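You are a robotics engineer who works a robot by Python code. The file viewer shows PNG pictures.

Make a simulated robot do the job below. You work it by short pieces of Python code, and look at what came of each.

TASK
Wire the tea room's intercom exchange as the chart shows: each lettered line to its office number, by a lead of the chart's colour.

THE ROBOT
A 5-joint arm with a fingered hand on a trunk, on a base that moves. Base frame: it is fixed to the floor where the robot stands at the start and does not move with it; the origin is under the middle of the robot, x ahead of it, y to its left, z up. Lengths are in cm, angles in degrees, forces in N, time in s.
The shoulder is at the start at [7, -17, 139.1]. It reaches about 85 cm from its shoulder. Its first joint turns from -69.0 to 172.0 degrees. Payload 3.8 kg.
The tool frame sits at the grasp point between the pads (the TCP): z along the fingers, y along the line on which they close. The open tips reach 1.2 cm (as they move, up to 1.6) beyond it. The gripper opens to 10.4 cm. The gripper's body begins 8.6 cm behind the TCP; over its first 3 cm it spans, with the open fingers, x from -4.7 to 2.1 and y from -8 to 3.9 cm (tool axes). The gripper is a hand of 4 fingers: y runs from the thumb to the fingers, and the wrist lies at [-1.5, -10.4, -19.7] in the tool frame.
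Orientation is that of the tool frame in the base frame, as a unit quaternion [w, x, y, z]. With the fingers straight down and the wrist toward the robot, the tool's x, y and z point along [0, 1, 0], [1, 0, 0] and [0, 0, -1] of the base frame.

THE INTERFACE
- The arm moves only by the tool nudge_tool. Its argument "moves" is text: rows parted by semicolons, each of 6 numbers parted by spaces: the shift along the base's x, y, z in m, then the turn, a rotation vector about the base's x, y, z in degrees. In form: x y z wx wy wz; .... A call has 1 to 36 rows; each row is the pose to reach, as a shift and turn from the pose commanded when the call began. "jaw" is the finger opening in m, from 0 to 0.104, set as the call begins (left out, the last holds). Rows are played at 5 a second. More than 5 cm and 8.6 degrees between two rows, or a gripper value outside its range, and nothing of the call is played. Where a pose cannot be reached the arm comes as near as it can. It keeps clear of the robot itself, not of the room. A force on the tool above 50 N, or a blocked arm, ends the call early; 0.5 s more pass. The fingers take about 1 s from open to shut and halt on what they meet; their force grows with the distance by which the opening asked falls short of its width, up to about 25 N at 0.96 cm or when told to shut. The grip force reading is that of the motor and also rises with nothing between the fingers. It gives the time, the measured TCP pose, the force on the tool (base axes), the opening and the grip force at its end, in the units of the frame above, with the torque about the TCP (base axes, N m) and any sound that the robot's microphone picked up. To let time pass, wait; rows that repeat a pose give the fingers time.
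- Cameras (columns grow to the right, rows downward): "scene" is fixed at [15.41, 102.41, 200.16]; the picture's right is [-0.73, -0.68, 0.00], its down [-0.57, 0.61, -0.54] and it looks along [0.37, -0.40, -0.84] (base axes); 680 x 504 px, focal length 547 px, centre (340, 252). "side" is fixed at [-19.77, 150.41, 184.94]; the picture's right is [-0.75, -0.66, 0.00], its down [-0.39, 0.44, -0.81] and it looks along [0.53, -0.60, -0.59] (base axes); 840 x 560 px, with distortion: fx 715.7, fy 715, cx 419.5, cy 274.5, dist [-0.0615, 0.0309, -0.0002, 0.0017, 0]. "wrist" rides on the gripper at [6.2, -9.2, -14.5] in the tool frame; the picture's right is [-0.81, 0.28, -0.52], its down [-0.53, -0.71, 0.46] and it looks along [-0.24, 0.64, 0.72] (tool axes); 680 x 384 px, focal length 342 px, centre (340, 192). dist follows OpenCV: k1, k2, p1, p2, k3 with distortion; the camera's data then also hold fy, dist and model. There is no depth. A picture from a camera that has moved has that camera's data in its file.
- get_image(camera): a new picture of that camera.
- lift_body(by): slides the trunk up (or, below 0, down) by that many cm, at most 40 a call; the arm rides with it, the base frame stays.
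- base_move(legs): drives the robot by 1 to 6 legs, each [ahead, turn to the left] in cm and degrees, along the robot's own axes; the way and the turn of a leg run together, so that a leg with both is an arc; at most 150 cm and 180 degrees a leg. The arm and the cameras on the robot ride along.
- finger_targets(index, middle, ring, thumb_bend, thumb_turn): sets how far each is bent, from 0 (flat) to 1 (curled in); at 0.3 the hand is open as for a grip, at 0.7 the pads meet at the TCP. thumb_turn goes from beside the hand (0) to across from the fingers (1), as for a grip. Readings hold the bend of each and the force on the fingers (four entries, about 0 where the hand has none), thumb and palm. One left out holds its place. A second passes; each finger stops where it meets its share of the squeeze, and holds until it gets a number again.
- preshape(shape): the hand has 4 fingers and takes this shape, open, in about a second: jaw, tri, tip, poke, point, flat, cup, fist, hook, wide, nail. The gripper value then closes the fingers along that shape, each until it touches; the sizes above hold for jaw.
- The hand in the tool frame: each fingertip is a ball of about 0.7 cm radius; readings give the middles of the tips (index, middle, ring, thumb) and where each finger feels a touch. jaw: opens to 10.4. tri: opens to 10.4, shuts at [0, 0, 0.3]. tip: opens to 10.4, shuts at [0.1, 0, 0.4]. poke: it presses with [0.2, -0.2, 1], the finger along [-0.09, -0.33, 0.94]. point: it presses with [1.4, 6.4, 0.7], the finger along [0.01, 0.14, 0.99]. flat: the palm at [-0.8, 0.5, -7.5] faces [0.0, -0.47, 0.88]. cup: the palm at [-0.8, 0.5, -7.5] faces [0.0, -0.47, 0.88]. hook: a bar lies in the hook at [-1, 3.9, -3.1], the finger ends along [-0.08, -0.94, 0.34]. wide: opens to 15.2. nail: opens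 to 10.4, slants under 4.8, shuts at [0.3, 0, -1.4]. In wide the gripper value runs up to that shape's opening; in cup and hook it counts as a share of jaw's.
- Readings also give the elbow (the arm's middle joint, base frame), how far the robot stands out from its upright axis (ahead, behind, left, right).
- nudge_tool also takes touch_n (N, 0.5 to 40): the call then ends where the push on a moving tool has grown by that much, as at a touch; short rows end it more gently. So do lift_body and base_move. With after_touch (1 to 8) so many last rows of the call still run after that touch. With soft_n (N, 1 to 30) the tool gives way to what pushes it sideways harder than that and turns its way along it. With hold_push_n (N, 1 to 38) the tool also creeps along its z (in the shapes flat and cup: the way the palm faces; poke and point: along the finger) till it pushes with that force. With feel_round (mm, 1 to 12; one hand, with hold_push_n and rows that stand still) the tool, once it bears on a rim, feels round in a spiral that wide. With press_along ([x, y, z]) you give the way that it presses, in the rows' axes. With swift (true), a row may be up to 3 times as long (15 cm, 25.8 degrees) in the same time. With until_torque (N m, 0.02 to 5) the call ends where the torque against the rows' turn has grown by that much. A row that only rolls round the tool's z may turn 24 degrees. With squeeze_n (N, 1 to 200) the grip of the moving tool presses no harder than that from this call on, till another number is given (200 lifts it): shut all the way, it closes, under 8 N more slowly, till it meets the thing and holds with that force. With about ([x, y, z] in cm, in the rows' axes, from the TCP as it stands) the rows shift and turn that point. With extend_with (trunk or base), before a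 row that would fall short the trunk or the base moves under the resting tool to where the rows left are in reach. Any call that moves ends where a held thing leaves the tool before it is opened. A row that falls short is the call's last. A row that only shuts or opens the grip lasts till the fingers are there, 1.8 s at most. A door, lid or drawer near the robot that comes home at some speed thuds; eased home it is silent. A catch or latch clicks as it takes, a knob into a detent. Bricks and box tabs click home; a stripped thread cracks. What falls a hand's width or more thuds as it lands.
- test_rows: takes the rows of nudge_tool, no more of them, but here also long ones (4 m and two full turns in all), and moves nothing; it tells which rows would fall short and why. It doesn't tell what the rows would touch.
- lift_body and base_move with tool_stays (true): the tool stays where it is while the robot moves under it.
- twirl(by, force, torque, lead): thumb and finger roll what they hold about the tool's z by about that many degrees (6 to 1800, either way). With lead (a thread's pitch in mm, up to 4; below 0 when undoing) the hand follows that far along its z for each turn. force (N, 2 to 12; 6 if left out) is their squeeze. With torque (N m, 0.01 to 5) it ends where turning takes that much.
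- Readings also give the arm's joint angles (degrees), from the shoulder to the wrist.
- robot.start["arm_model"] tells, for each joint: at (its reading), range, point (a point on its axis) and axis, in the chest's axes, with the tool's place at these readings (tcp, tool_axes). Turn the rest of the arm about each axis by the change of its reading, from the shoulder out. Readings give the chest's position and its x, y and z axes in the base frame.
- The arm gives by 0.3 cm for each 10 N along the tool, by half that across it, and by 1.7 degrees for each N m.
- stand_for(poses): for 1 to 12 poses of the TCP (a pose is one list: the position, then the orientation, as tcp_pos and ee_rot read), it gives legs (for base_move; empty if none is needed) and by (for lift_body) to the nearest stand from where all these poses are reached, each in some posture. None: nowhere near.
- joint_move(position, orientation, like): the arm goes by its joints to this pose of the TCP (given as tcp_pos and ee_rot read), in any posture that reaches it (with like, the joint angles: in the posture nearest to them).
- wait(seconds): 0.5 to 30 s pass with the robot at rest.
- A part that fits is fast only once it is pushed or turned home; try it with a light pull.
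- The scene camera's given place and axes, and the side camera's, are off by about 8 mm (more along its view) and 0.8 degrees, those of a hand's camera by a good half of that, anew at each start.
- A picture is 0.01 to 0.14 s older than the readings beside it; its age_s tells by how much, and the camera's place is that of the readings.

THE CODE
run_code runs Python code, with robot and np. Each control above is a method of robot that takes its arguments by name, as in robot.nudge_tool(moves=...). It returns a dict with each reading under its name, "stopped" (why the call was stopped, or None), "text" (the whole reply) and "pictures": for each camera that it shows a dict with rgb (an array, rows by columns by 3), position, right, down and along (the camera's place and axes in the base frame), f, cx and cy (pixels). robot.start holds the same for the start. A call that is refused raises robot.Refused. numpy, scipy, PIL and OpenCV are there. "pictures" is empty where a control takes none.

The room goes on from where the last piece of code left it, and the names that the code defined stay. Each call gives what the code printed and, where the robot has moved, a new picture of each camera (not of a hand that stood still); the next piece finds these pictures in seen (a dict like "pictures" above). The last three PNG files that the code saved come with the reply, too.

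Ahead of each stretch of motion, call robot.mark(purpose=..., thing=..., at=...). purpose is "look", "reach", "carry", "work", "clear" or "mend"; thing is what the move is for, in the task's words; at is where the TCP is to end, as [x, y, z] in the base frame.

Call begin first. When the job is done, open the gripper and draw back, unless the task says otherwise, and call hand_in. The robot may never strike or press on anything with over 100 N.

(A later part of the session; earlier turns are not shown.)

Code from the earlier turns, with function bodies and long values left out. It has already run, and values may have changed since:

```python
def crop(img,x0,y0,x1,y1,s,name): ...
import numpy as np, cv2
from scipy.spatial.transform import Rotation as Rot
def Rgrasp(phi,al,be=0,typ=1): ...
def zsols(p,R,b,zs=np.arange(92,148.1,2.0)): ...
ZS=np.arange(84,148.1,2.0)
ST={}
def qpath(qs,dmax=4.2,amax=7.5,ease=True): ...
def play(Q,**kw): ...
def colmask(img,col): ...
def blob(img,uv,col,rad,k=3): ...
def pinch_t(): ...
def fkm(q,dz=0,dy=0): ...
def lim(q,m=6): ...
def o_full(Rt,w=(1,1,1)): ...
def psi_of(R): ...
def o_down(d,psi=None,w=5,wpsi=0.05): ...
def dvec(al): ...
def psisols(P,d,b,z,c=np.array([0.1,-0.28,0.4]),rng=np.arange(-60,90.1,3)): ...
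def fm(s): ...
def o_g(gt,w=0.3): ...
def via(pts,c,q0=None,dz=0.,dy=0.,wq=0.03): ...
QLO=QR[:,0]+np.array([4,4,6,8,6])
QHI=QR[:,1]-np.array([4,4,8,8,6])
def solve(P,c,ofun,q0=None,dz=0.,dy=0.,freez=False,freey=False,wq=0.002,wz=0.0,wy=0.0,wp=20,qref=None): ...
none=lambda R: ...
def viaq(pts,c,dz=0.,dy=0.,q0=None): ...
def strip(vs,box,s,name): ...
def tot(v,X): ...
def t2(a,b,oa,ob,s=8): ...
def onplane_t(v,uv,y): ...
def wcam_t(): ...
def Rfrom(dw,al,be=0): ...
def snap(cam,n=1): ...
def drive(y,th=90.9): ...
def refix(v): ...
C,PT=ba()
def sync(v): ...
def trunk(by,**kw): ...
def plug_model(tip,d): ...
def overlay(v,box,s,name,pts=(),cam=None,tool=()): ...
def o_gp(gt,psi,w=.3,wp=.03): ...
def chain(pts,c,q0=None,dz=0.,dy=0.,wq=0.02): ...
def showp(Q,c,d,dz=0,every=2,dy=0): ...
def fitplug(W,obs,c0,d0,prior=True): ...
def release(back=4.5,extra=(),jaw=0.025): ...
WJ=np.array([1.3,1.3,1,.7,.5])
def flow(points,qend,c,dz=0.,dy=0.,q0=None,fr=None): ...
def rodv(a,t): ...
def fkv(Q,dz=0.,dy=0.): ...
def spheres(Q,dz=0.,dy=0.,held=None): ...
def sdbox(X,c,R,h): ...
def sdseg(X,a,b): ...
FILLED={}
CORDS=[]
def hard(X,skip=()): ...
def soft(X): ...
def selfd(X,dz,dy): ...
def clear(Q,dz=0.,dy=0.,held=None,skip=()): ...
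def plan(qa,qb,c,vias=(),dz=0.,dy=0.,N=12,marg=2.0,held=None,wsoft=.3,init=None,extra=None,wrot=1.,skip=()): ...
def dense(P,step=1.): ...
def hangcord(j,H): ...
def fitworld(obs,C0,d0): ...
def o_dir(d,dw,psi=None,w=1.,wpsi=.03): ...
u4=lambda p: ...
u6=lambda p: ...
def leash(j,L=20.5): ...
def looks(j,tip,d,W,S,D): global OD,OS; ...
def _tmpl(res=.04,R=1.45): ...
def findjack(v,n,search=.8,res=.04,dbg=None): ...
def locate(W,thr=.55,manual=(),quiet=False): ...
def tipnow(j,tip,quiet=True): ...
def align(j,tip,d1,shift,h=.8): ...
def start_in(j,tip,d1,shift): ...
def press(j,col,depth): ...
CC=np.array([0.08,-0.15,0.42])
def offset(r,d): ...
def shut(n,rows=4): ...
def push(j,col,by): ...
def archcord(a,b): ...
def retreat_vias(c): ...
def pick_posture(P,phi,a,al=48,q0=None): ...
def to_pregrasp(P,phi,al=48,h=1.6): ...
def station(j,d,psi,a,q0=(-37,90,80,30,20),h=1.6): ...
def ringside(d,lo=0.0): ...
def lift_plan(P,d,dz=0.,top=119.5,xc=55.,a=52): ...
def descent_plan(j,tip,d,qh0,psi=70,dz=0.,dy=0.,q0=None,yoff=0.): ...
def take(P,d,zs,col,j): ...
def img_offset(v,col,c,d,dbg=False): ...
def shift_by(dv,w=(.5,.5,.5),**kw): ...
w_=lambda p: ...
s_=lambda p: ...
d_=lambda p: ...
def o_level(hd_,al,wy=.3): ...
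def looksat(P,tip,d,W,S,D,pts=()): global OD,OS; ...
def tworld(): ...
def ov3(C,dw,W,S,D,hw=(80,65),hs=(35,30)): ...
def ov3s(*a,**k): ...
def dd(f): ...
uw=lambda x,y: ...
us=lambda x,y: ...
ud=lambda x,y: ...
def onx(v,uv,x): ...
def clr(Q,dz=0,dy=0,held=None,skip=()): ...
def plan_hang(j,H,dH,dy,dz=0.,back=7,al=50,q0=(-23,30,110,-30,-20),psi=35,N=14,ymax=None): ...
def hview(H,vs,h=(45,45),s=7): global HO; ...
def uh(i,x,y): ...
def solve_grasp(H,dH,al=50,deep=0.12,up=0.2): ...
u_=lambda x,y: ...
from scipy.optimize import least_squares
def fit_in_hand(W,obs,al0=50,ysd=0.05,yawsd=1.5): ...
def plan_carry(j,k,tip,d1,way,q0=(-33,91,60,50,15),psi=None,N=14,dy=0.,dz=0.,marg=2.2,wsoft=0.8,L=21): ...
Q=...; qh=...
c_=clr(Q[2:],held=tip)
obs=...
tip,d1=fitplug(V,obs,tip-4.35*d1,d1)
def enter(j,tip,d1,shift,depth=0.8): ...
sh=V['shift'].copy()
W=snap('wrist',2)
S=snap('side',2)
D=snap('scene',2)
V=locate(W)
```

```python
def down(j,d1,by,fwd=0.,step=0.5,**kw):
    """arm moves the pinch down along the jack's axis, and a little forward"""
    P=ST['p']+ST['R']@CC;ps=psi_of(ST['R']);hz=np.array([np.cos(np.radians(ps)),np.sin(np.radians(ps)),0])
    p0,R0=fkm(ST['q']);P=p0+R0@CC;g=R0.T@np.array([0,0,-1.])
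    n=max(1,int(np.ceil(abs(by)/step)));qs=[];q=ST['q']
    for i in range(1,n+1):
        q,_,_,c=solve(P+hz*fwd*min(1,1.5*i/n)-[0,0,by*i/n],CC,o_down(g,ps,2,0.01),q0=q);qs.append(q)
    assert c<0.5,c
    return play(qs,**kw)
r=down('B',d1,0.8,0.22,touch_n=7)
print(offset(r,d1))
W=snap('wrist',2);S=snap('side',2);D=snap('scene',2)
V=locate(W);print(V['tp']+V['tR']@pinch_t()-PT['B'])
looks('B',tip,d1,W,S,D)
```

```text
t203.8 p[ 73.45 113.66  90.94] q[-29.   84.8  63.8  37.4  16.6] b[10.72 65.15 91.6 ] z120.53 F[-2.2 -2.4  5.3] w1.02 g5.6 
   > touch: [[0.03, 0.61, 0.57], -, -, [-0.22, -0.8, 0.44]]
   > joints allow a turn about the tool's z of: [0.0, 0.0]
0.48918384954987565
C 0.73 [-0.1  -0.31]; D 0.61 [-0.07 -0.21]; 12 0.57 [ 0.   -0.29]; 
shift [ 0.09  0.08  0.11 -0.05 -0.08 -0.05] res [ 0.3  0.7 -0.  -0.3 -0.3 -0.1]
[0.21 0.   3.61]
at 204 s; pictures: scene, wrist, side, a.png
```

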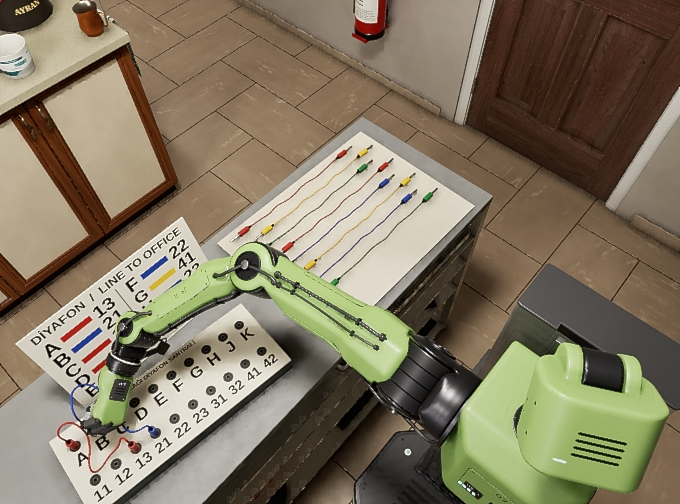

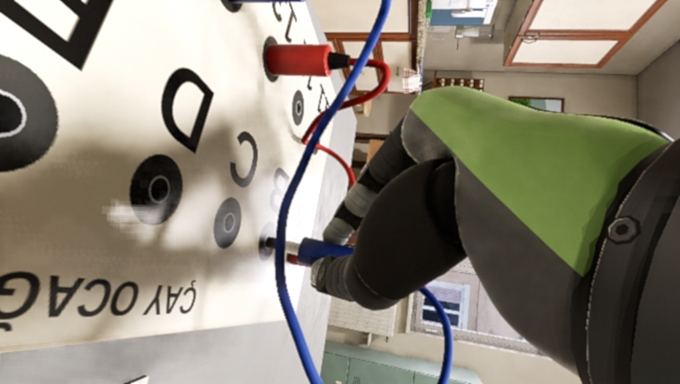

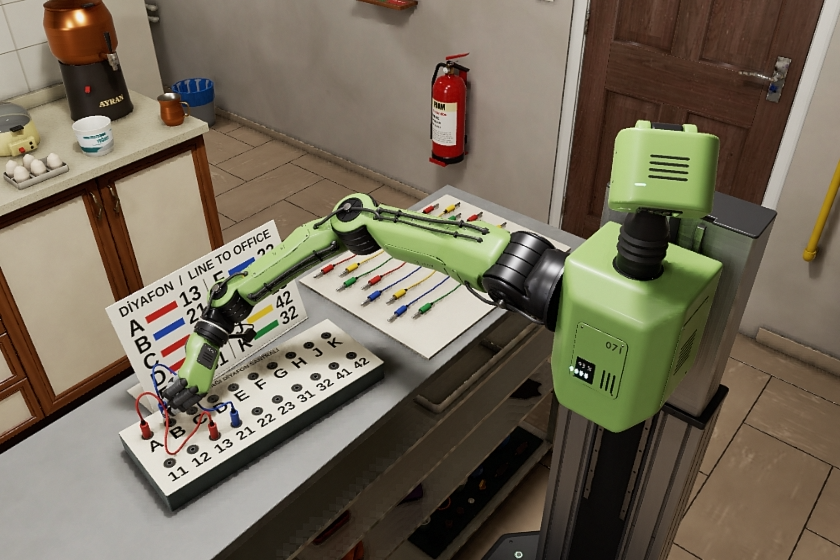

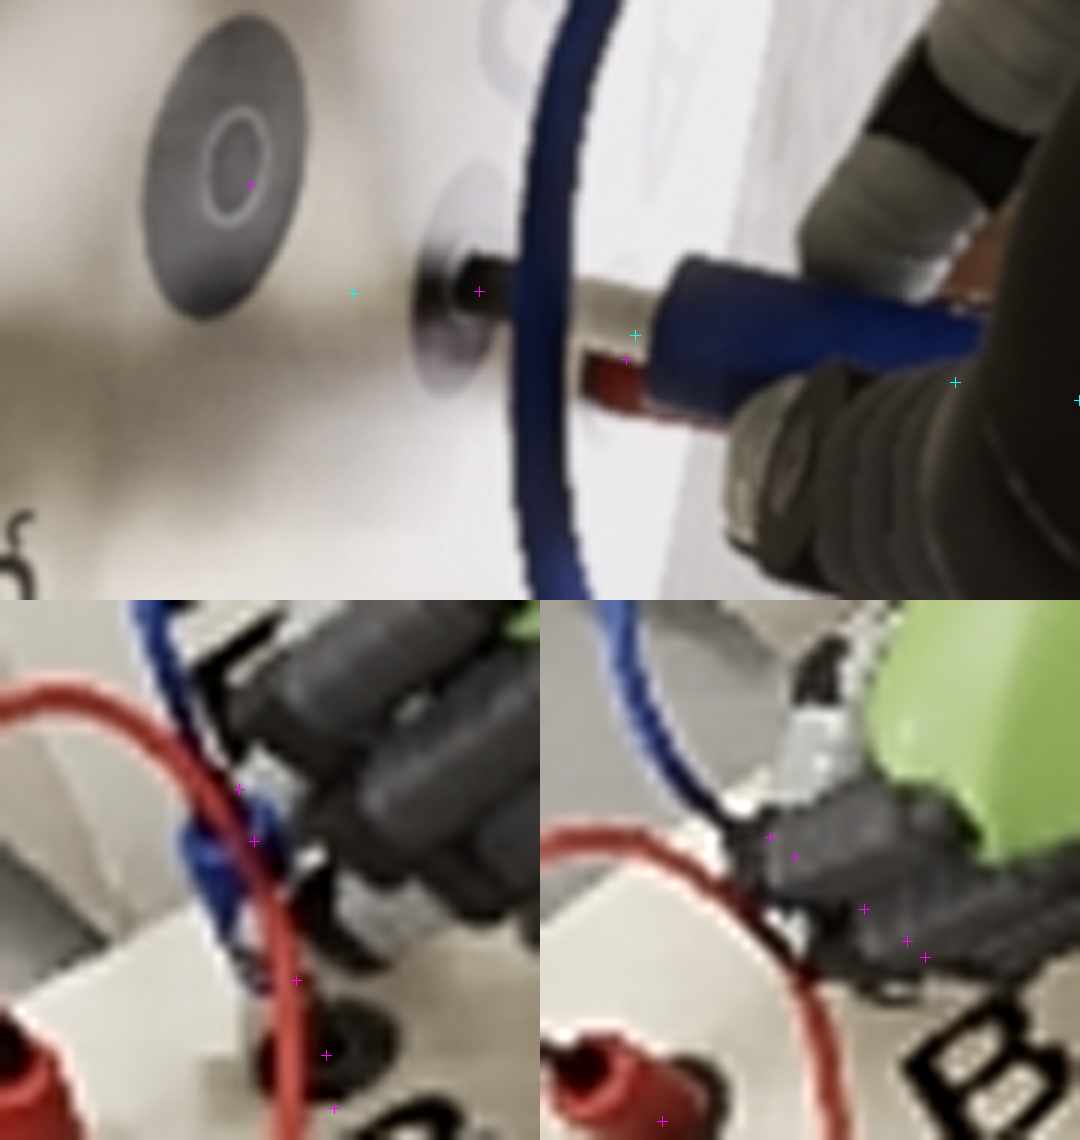

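```python
p0,R0=fkm(ST['q']);P=p0+R0@CC;g=R0.T@np.array([0,0,-1.]);ps=psi_of(R0)
qs=[];q=ST['q']
for dv in ((-0.2,-0.2,0.0),(-0.3,-0.3,-0.35),(-0.3,-0.3,-0.75)):
    q,_,_,c=solve(P+dv,CC,o_down(g,ps,2,0.01),q0=q);qs.append(q)
r=play(qs,touch_n=8)
print(offset(r,d1))
W=snap('wrist',2);S=snap('side',2);D=snap('scene',2)
V=locate(W);print(V['tp']+V['tR']@pinch_t()-PT['B'])
looks('B',tip,d1,W,S,D)
```

```text
t204.9 p[ 73.17 113.43  90.02] q[-29.3  83.9  64.4  36.9  16.1] b[10.72 65.16 91.6 ] z120.52 F[-3.  -2.2  5.6] w0.98 g5.0 
   > touch: [[-0.13, 0.51, 0.67], -, -, [-0.15, -0.72, 0.48]]
   > joints allow a turn about the tool's z of: [0.0, 0.0]
0.9992183468486093
C 0.65 [-0.03 -0.23]; D 0.68 [ 0.03 -0.13]; 
shift [ 0.02 -0.02  0.11  0.   -0.   -0.16] res [ 0.2  1.  -0.  -0.6]
[-0.24 -0.39  2.79]
at 205 s; pictures: scene, wrist, side, a.png
```

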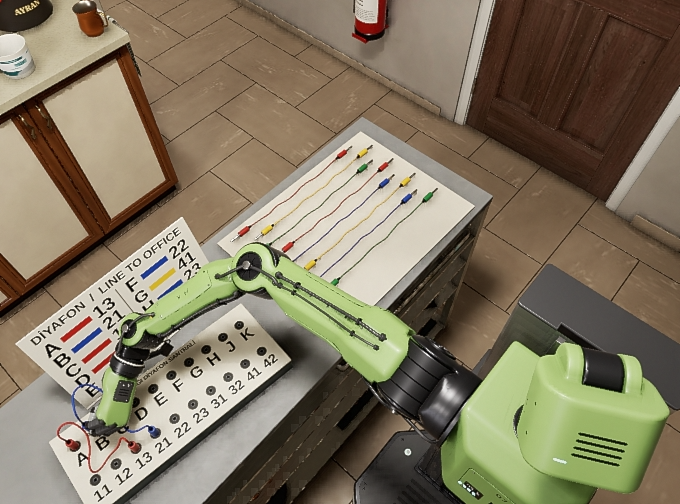

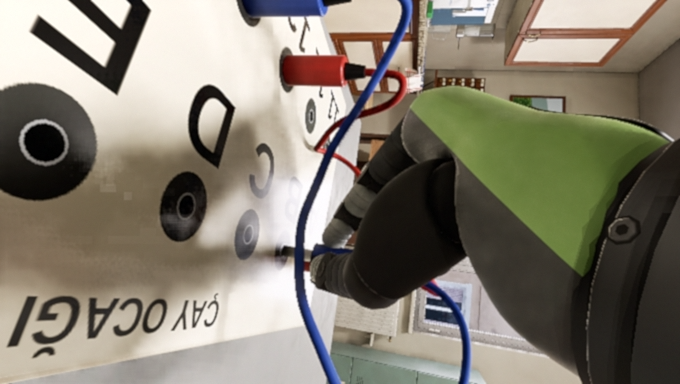

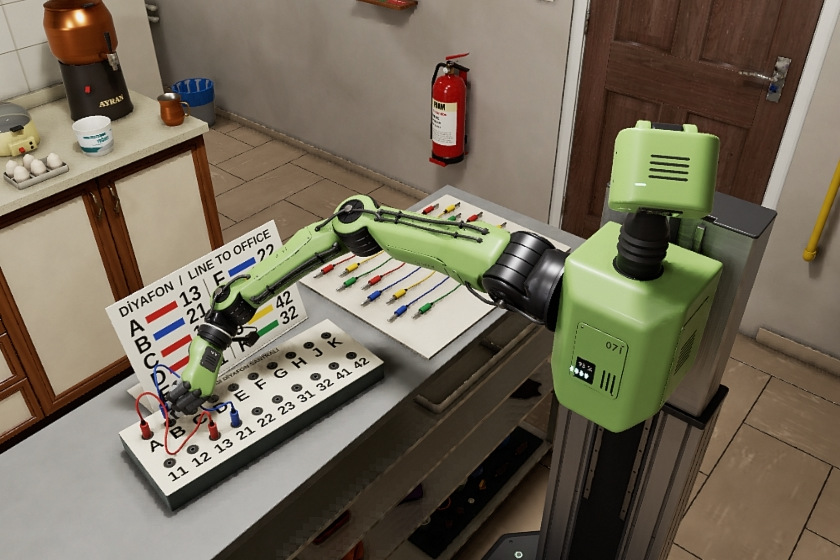

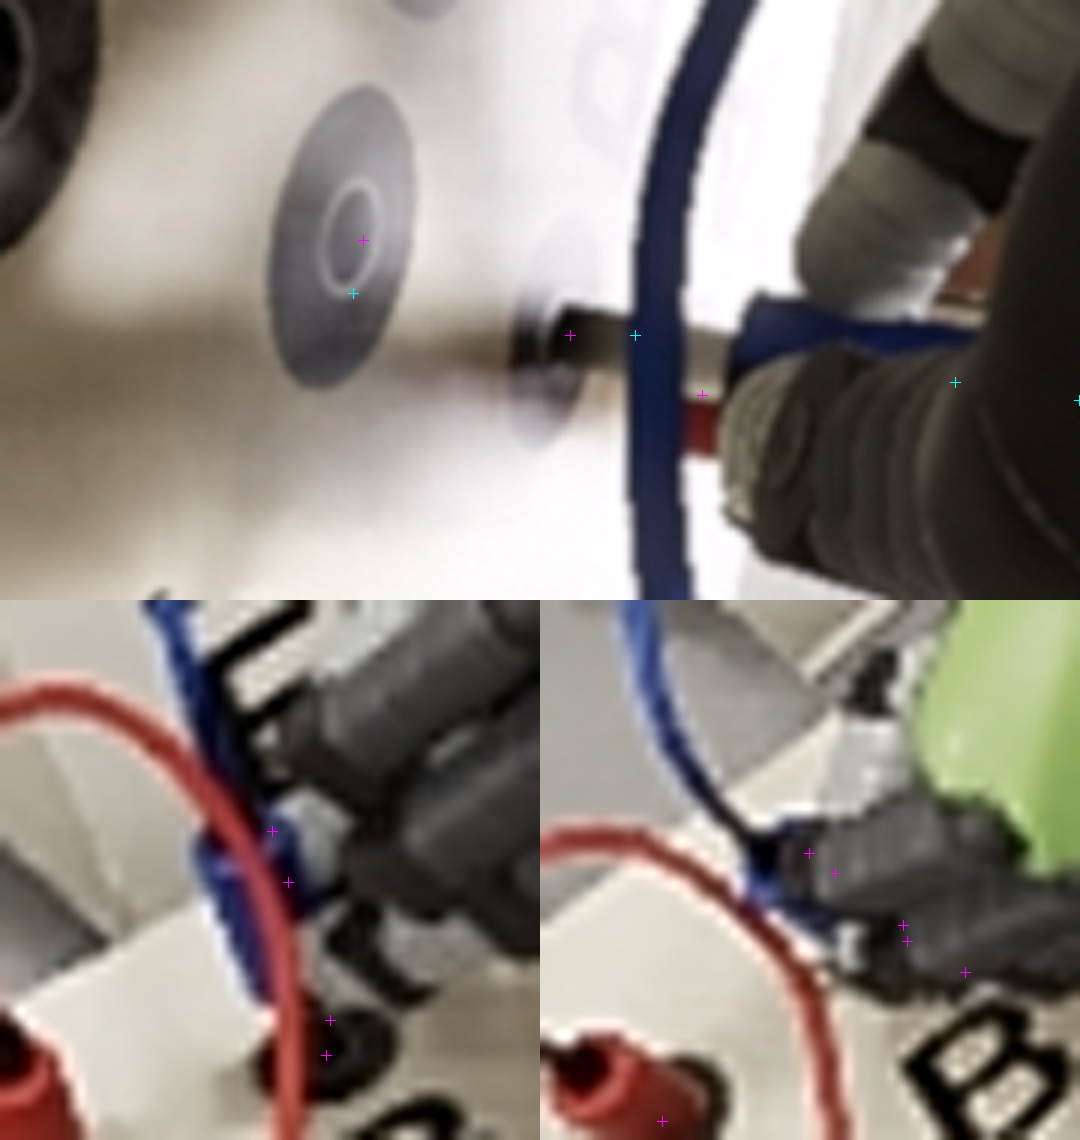

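```python
def recentre(j,shift,h,lean=(0,0),inward=0.12,al=50,jaw=0.022):
    d=dvec(al);ps=psi_of(ST['R']);hz=np.array([np.cos(np.radians(ps)),np.sin(np.radians(ps)),0])
    q,_,_,c=solve(PT[j]-shift[:3]+[lean[0],lean[1],h]+inward*hz,CC,o_down(d,ps,2,0.01))
    print(np.round(q,1),round(c,3),psi_of(fkm(q)[1]))
    return play([ST['q'].copy()]+list(qpath([ST['q'],q],dmax=1,amax=5)),jaw=jaw)
r=recentre('B',V['shift'],3.55,lean=(0.05,0.08))
d1=dvec(50);tip=CC+4.5*d1
W=snap('wrist',2);S=snap('side',2);D=snap('scene',2)
V=locate(W);print(V['tp']+V['tR']@CC-PT['B'])
looks('B',tip,d1,W,S,D)
```

```text
[-32.   88.   65.   35.5  18.5] 0.0 59.158956969777016
t207.0 p[ 73.72 113.78  90.73] q[-32.   88.1  65.   35.1  18.6] b[10.72 65.16 91.6 ] z120.60 F[ 1.2 -0.7  0. ] w1.99 g0.1 
   > joints allow a turn about the tool's z of: [0.0, 0.0]
C 0.66 [-0.08 -0.11]; D 0.62 [-0.04 -0.05]; 
shift [ 0.08 -0.03  0.09  0.01 -0.01 -0.09] res [ 0.2  0.6 -0.1 -0.4]
[0.37 0.21 3.37]
at 207 s; pictures: scene, wrist, side, a.png
```

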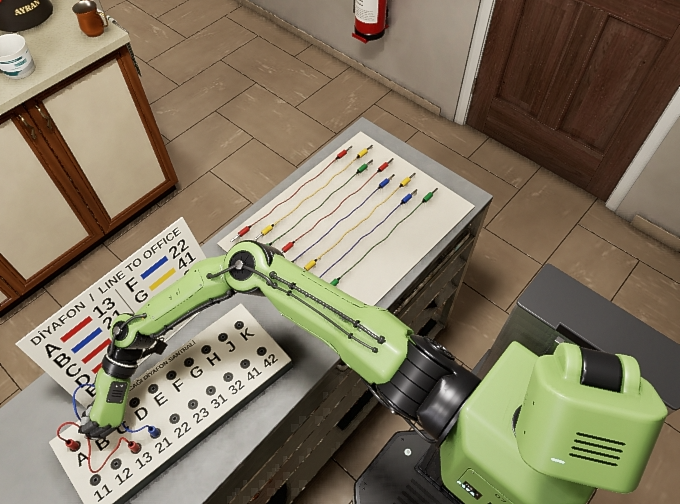

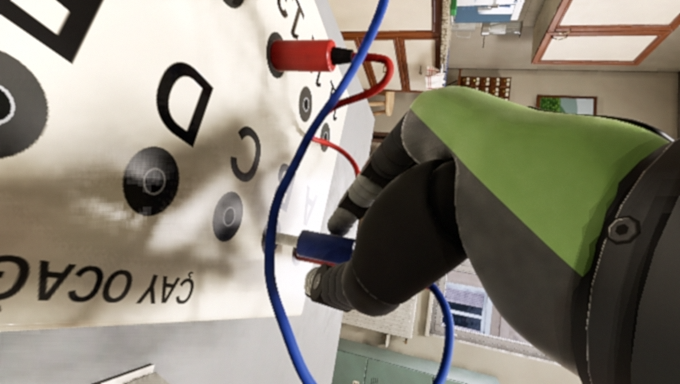

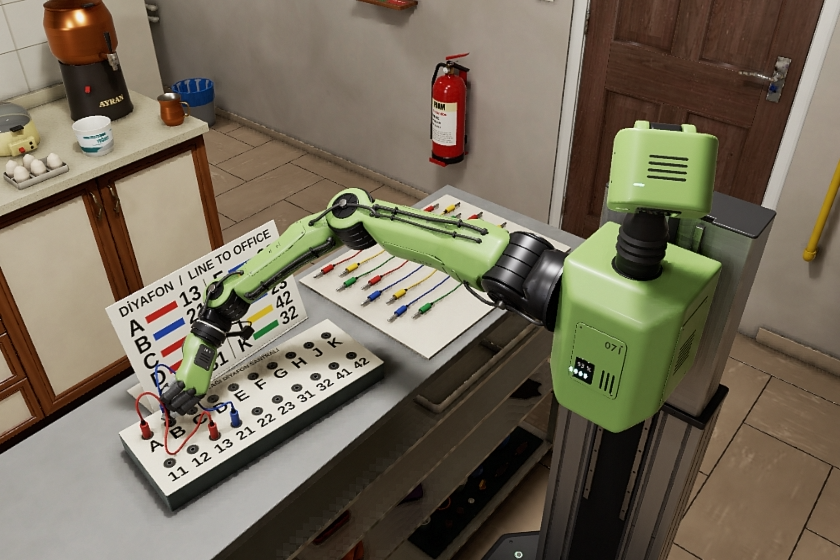

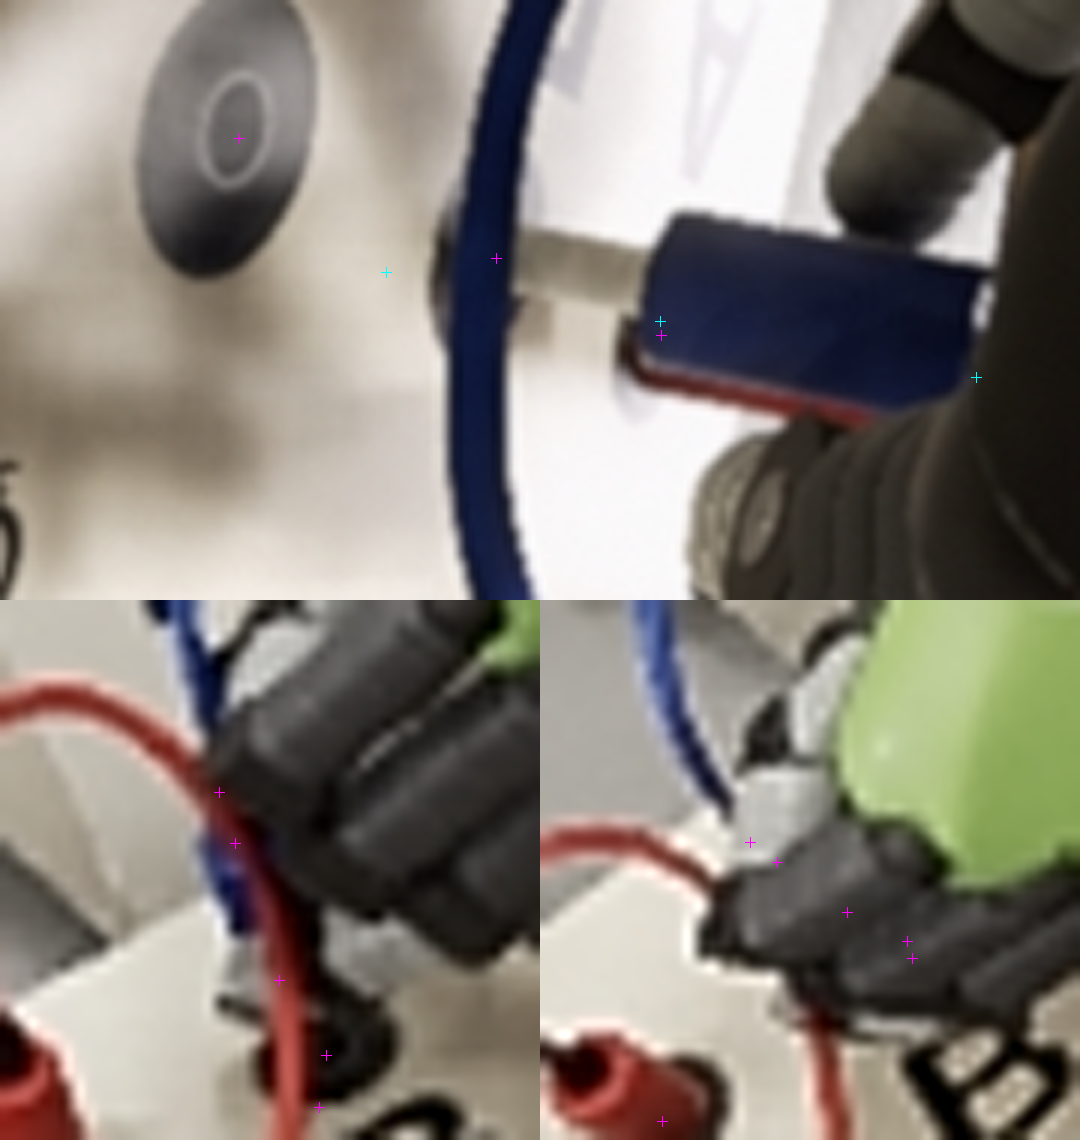

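```python
def push(j,col,by):
    r=trunk(-by,touch_n=24)
    if 'snap' not in r['text']:
        print('NO SNAP');return False
    r=trunk(min(1.4,0.42+0.052*max(ST['F'][2],0)))
    FILLED[j]=col;print('pull %.1f N'%-ST['F'][2]);return True
r=shut(16,4);o=offset(r,d1);print(o)
if o<0.2: ok=push('B','blue',2.85)
W=snap('wrist',2);S=snap('side',2);D=snap('scene',2)
looks('B',tip,d1,W,S,D)
```

```text
t208.8 p[ 73.51 113.96  90.97] q[-31.9  88.1  65.1  35.2  18.6] b[10.72 65.16 91.6 ] z120.65 F[-1.5  3.3  2.9] w0.70 g16.0 
   > mean force: [-0.74, 0.91, 1.2]
   > touch: [[0.53, 0.69, 0.41], -, -, [0.25, -0.68, 0.33]]
   > joints allow a turn about the tool's z of: [0.0, 0.0]
-0.24207515480577121
t211.1 p[ 73.47 113.98  88.6 ] q[-31.8  88.3  65.   35.1  18.7] b[10.72 65.15 91.6 ] z118.05 F[-0.7 -1.8 15.7] w0.82 g15.9 
   > touch: [[0.09, 0.79, 0.47], -, -, [-0.15, -0.74, 0.23]]
   > heard: snap
t211.9 p[ 73.56 114.08  88.95] q[-32.1  88.1  65.2  35.   18.6] b[10.72 65.16 91.6 ] z119.01 F[-1.9  2.3 -0.2] w0.82 g16.2 
   > touch: [[0.34, 0.81, 0.35], -, -, [0.12, -0.66, 0.16]]
pull 0.2 N
at 212 s; pictures: scene, wrist, side, a.png
```

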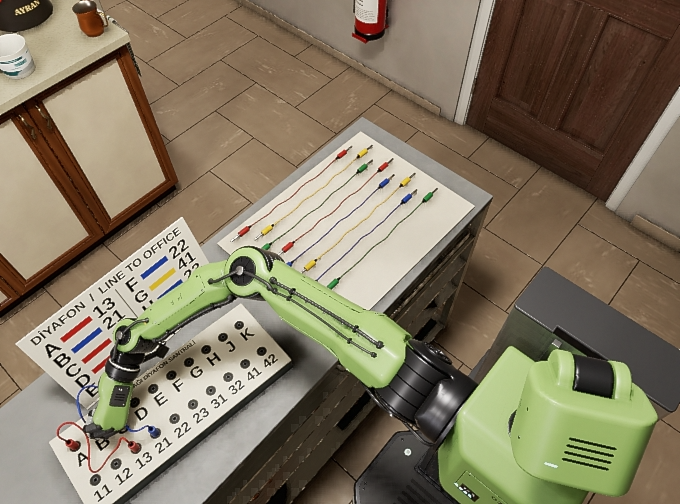

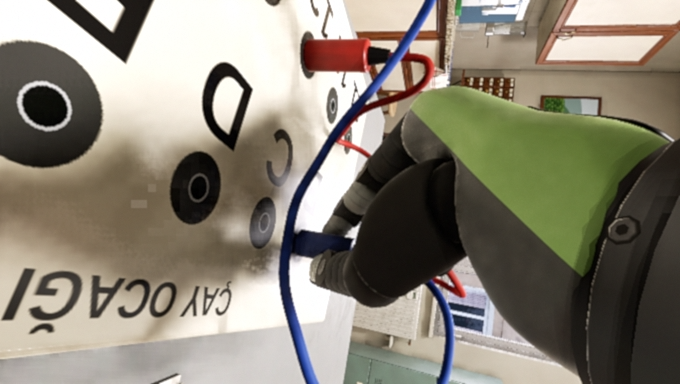

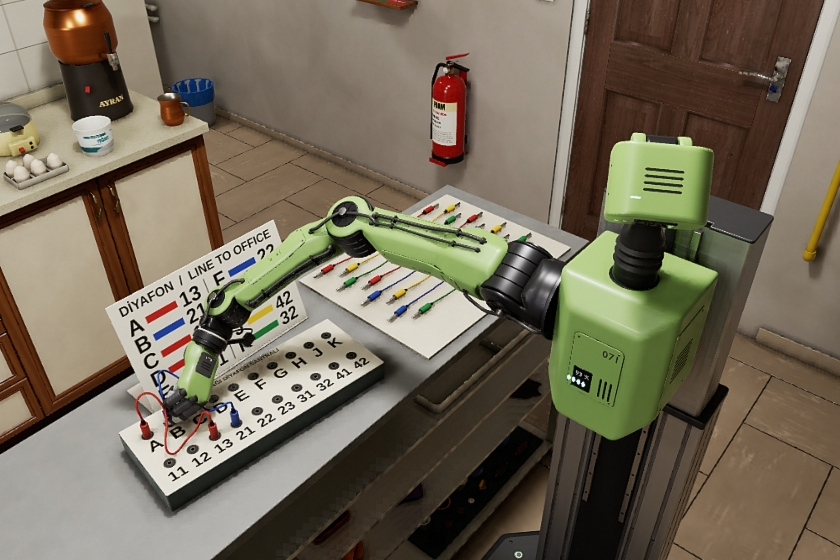

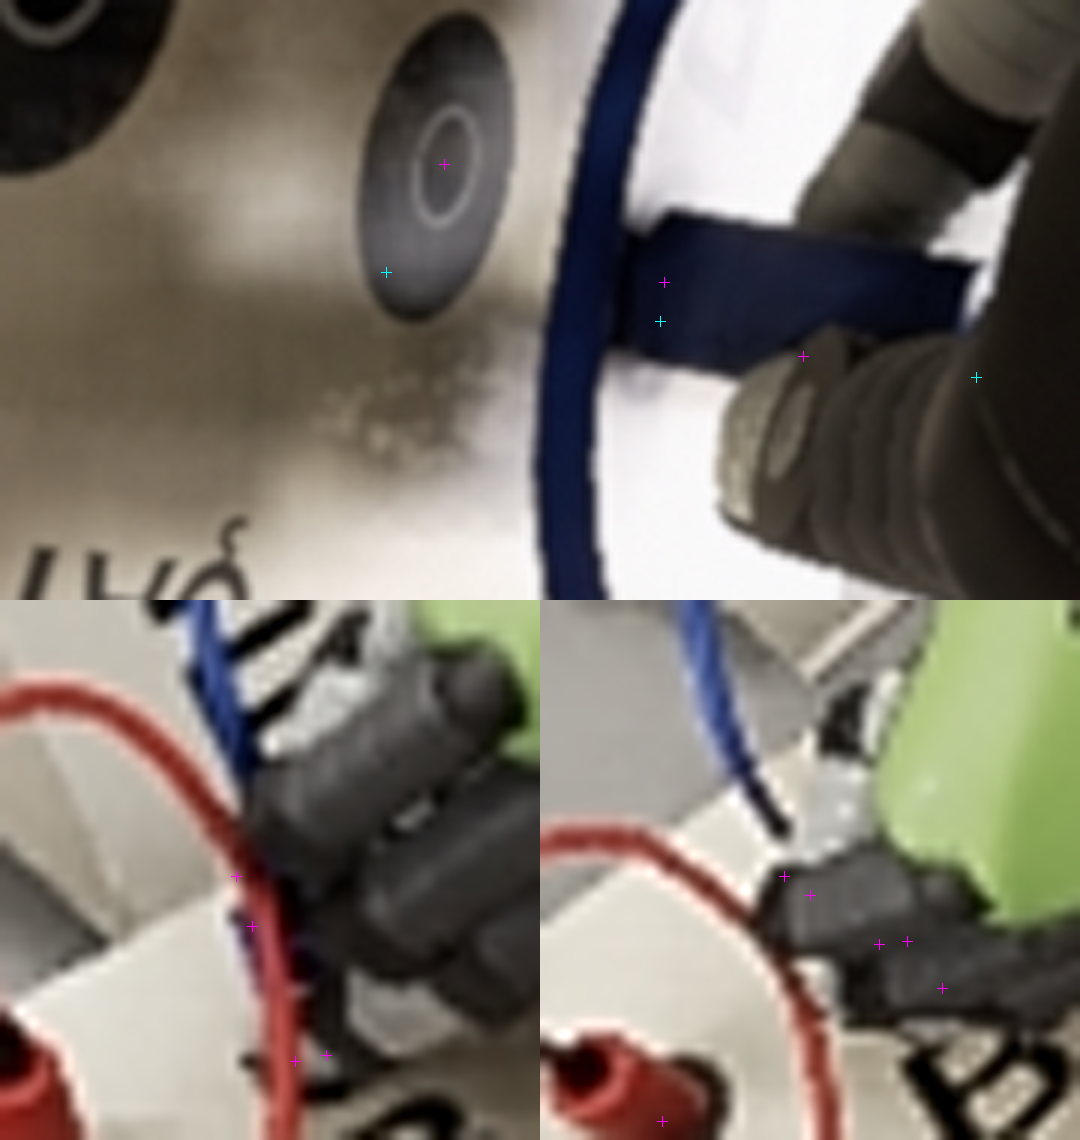

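```python
dd(Rgrasp);dd(pick_posture);dd(blob);dd(colmask)
for n in ('p0','p1','p2','p3','p4','p5','p6','p7'): print(n,PT[n])
print(QLO,QHI,WJ)
```

```text
np radians al call =a np array typ np sin a call * 0 np cos a call build_lis call =d np array typ unary_neg np cos a call * 0 np sin a call build_lis call =g 
 rod + NULL d np radians be call call g @ =g 
 np array np cos np radians phi call call np sin np radians phi call call 0 build_lis call =D np array build_lis (0, 0, -1.0) list_exte call =G 
 np array D, G np cross D, G call build_lis call T np array d, g np cross d, g call build_lis call @ return_va

 Rgrasp + NULL phi, al call =R, P 1 binary_su a - ST 'b' binary_su 1 binary_su - =dy ST 'b' binary_su 2 binary_su =th 
 ST 'b' binary_su 0 binary_su dy np cos + NULL|self np radians + NULL|self th call call * + ST 'b' binary_su 1 binary_su dy + th build_tup =b 
 zsols + NULL np array + NULL|self P call R CC @ - R, b ZS call get_iter z q swap build_lis swap get_iter to L5 unpack_se =z, q q 4 binary_su 0 bool(>) to L4 to L2 z, q build_tup list_appe to L2 end_for pop_top =s =z =q 
 min + NULL s <code object <lambda> at 0x7f6ac119f750, file "<string>", line 12> make_func ('key',) call_kw unpack_se =z, q q, z dy build_tup return_va swap pop_top 
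 swap =q =z reraise e 0 binary_su return_va

 colmask + NULL img, col call =m cv2 morphologyEx + NULL|self m 0.4 > astype + NULL|self np uint8 call cv2 MORPH_OPEN np ones + NULL|self k, k build_tup np uint8 call call =o 
 cv2 connectedComponentsWithStats + NULL|self o call unpack_se =n, l =st, c 
 n 2 bool(<) to L1 None 
 np linalg norm + NULL|self c 1 None binary_sl uv - 1 ('axis',) call_kw =d, d argmin + NULL|self call 1 + =i 
 d, i 1 - binary_su rad bool(>) to L2 None 
 m cv2 dilate + NULL|self l, i == astype + NULL|self np uint8 call np ones + NULL|self (3, 3) np uint8 call call * =w np nonzero + NULL|self w call unpack_se =yy, xx 
 np array + NULL|self w, yy xx build_tup binary_su xx * sum + NULL|self call w, yy xx build_tup binary_su yy * sum + NULL|self call build_lis call w sum + NULL|self call / return_va

 img astype + NULL|self np float32 call =f, f (Ellipsis, 0) binary_su f (Ellipsis, 1) binary_su f (Ellipsis, 2) binary_su =b, g =r 
 col 'red' bool(==) to L1 r np maximum + NULL|self g, b call - r 15 + / =s 
 col 'blue' bool(==) to L2 b np maximum + NULL|self r, g 0.9 * call - b 15 + / 1.3 * =s 
 col 'green' bool(==) to L3 g np maximum + NULL|self r, b call - g 15 + / 1.5 * =s 
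 col 'yellow' bool(==) to L4 np minimum + NULL|self r, g call b - g 15 + / g 0.62 r * > * g 1.1 r * < * =s 
 np clip + NULL|self s 0.2 - 0.25 / 0 1 call return_va
p0 [90.99 58.48 83.89]
p1 [87.08 54.08 83.81]
p2 [83.04 58.57 83.84]
p3 [79.08 54.12 83.82]
p4 [75.08 58.7  83.94]
p5 [71.1  54.3  83.89]
p6 [67.1  58.79 83.99]
p7 [63.17 54.32 83.91]
[ -62.  -19.    8. -107. -166.] [166. 143. 136. 107. 166.] [1.3 1.3 1.  0.7 0.5]
at 212 s; pictures: none, as the robot has not moved
```

```python
def pick_scan(n,al=58,As=(26,30,34,38,42,46,50,54)):
    P=np.array([PT[n][0],66.5,83.4]);R=Rgrasp(90,al)
    for a in As:
        dy=66.5-a-ST['b'][1]
        b=(ST['b'][0],66.5-a,ST['b'][2])
        s=zsols(P-R@CC,R,b,ZS)
        o=''
        for z,q in s:
            dz=z-ST['cp'][2]
            q1,_,_,c=solve([P[0],PT[n][1],83.9],CC,o_level(90,al,.3),q0=q,dz=dz,dy=dy)
            p1,R1=fkm(q1,dz,dy)
            o+=' | z%.0f %s start %s c%.1f rot%s'%(z,np.round(q).astype(int),np.round(q1).astype(int),c,np.round(Rot.from_matrix(R1@R.T).as_rotvec(degrees=True)).astype(int))
        print(n,a,o)
for n in ('p3','p0'): pick_scan(n)
```

```text
p3 26  | z146 [  2  42   8  15 111] start [-15  43   8  30 118] c1.5 rot[-1  3  5]
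p3 30  | z145 [ -2  43  22   3 113] start [-12  43   8  32 119] c2.9 rot[4 3 7]
p3 34 
p3 38 
p3 42 
p3 46 
p3 50 
p3 54 
p0 26  | z125 [-48  76  48   3 164] start [-35  66  18  42 146] c9.0 rot[ 6  4 12]
p0 30 
p0 34 
p0 38 
p0 42 
p0 46 
p0 50  | z88 [ 95  61  18 -63  40] start [ 86  66  36 -87  37] c9.4 rot[-14   4  -2]
p0 54
at 212 s; pictures: none, as the robot has not moved
```

```python
def ori(R):
    """heading of the plug line, pitch of tool z below horizontal, roll of the pinch line"""
    y=R[:,1];z=R[:,2]
    ph=np.degrees(np.arctan2(y[1],y[0]))+90
    f=np.array([np.cos(np.radians(ph)),np.sin(np.radians(ph)),0])
    return np.array([ph,np.degrees(np.arctan2(-z[2],z@f)),np.degrees(np.arcsin(y[2]))])
print(ori(Rgrasp(90,58)),ori(Rgrasp(80,50,5)))
def pick_opt(n,ye=66.5,xe=None,al=57,zpref=124,seeds=None,wz=0.03,verbose=True):
    P1=np.array([PT[n][0],PT[n][1],83.9]);P2=np.array([PT[n][0] if xe is None else xe,ye,83.4])
    def res(x):
        dy,dz=x[:2];o=[]
        for q,P,t,w in ((x[2:7],P1,(90,al,0),(1/10,1/8,1/3)),(x[7:12],P2,(90,al,0),(1/7,1/3,1/2))):
            p,R=fkm(q,dz,dy);o+=list((p+R@CC-P)*10);o+=list((ori(R)-t)*w)
        o+=list((x[2:7]-x[7:12])*0.012);o.append((ST['cp'][2]+dz-zpref)*wz);o.append(max(0,18-x[4])*0.1);o.append(max(0,18-x[9])*0.1)
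        return np.array(o)
    out=[]
    for a,z,q in seeds or [(26,125,(-45,76,48,3,160)),(34,135,(-30,60,50,0,140)),(30,145,(-2,43,22,3,113)),(44,128,(-40,100,60,0,160)),(50,130,(-10,60,70,-20,120))]:
        x0=np.r_[ye-a-ST['b'][1],z-ST['cp'][2],q,q]
        lo=np.r_[-90,100-ST['cp'][2],QLO,QLO];hi=np.r_[30,146-ST['cp'][2],QHI,QHI]
        s=least_squares(res,np.clip(x0,lo+.1,hi-.1),bounds=(lo,hi),max_nfev=80);x=s.x
        out.append((s.cost,x))
    out.sort(key=lambda e:e[0]);last=None
    for c,x in out:
        if last is not None and abs(c-last)<0.01: continue
        last=c
        if verbose and c<6: print(n,'c%.2f yb %.1f z %.1f'%(c,ST['b'][1]+x[0],ST['cp'][2]+x[1]),np.round(x[2:7]).astype(int),np.round(ori(fkm(x[2:7])[1])),np.round(x[7:]).astype(int),np.round(ori(fkm(x[7:])[1])))
    return out[0][1]
for n in ('p0','p1','p2','p3','p4','p5','p6','p7'): pick_opt(n)
```

```text
[90. 58.  0.] [80.   49.89  5.  ]
p0 c0.18 yb 48.1 z 130.7 [-34  60  16  31 142] [92. 59. -1.] [-34  63  31  15 146] [89. 57.  0.]
p1 c0.51 yb 45.3 z 136.6 [-30  54  14  30 133] [93. 61. -1.] [-24  55  32   9 136] [89. 57.  0.]
p2 c0.32 yb 42.3 z 142.1 [-19  48  17  23 124] [94. 58. -1.] [-12  48  23   9 123] [89. 57.  0.]
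p3 c0.64 yb 25.8 z 141.6 [-22  50  49  -9 128] [92. 60. -1.] [ 11  42  24 -10 108] [86. 57.  1.]
p3 c0.69 yb 34.6 z 145.0 [-14  45  16  24 117] [98. 57. -1.] [  3  42  17   4 111] [89. 57.  0.]
p4 c0.21 yb 21.4 z 140.1 [-14  48  58 -23 123] [91. 58. -0.] [  7  41  41 -22 109] [89. 57.  0.]
p5 c0.23 yb 15.2 z 135.6 [-22  53  78 -38 131] [90. 57. -0.] [  9  40  54 -36 107] [90. 57.  0.]
p6 c0.10 yb 17.3 z 132.9 [-21  53  88 -49 131] [90. 57.  0.] [ -2  43  75 -48 114] [90. 57.  0.]
p7 c0.21 yb 15.1 z 129.1 [-32  61 104 -59 143] [90. 57.  0.] [ -1  42  85 -59 113] [91. 57. -0.]
at 212 s; pictures: none, as the robot has not moved
```

```python
x=pick_opt('p0')
def retreat(ds=((1.8,0),(4,0.3),(7,2)),jaw=0.026):
    p0,R0=fkm(ST['q']);P=p0+R0@CC;q=ST['q'];qs=[q]
    for b,u in ds:
        q,_,_,c=solve(P-b*R0[:,2]+[0,0,u],CC,o_full(R0,(.15,.15,.05)),q0=q,wq=0.05);qs.append(q)
    return qs
qs=retreat();Q=qpath(qs,dmax=2.5);showp(Q,CC,d1,every=1);print(clr(Q[2:]))
qe=qs[-1];dzp=x[1];dyp=x[0]
print([clr([qe],dzp,f*dyp) for f in (0,.5,1)])
ok=all(v[0]>1.2 for k,v in clr(Q[2:]).items() if k not in('soft','B'))
print(ok)
```

```text
p0 c0.18 yb 48.1 z 130.7 [-34  60  16  31 142] [92. 59. -1.] [-34  63  31  15 146] [89. 57.  0.]
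[-33  89  64  39  18] pinch [ 73.6 113.8  89. ] pin [-0.01 -0.01 -1.  ] g [0.76 0.   0.65] psi 62
[-33  90  60  47  17] pinch [ 73.1 113.   89.8] pin [-0.02 -0.02 -1.  ] g [ 0.75 -0.01  0.66] psi 68
[-34  91  57  56  15] pinch [ 72.5 112.1  90.9] pin [-0.03 -0.02 -1.  ] g [ 0.75 -0.02  0.66] psi 74
[-34  92  54  64  13] pinch [ 71.9 111.1  92.3] pin [-0.04 -0.02 -1.  ] g [ 0.75 -0.03  0.66] psi 80
[-34  93  51  72  12] pinch [ 71.3 110.1  94.1] pin [-0.05 -0.02 -1.  ] g [ 0.75 -0.05  0.66] psi 87
[-35  94  49  76  11] pinch [ 71.1 109.7  95.1] pin [-0.05 -0.02 -1.  ] g [ 0.75 -0.05  0.66] psi 90
[-35  94  49  76  11] pinch [ 71.1 109.7  95.1] pin [-0.05 -0.02 -1.  ] g [ 0.75 -0.05  0.66] psi 90
{'chart': (3.9, 3, 17), 'B': (0.7, 0, 1), 'soft': (1.2, 0, 9)}
[{}, {}, {}]
True
at 212 s; pictures: none, as the robot has not moved
```

```python
CORDS.append(archcord('B','21'))
qs=retreat(((1.8,0),(4.5,0.5)));Q=qpath(qs,dmax=2.2)
zp=ST['cp'][2]+x[1];yp=ST['b'][1]+x[0];XP=x.copy()
robot.mark(purpose='clear',thing='blue plug in B',at=[float(v) for v in fkm(qs[-1],x[1],x[0])[0]])
r=play([ST['q'].copy()]*2+list(Q),jaw=0.024)
r=trunk(zp-ST['cp'][2])
r=drive(yp)
S=snap('side',4);D=snap('scene',4)
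crop(S['rgb'],105,330,305,500,6,'a.png')
crop(D['rgb'],30,350,230,504,6,'b.png')
```

```text
t214.4 p[ 71.82 110.79  92.72] q[-34.1  91.5  54.3  62.9  13.5] b[10.72 65.16 91.6 ] z118.96 F[-0.7 -0.7 -0.2] w2.54 g0.1 
   > joints allow a turn about the tool's z of: [0.0, -10.0]
t216.3 p[ 72.06 110.7  104.25] q[-34.1  91.5  54.3  62.8  13.6] b[10.72 65.16 91.6 ] z130.74 F[-0.2  0.6  0.4] w2.54 g0.0 
t218.4 p[ 72.73  93.05 104.4 ] q[-34.1  91.5  54.2  62.9  13.7] b[11.13 48.03 91.  ] z130.73 F[ 0.4  0.2 -0.6] w2.54 g0.0
at 218 s; pictures: scene, wrist, side, a.png, b.png
```

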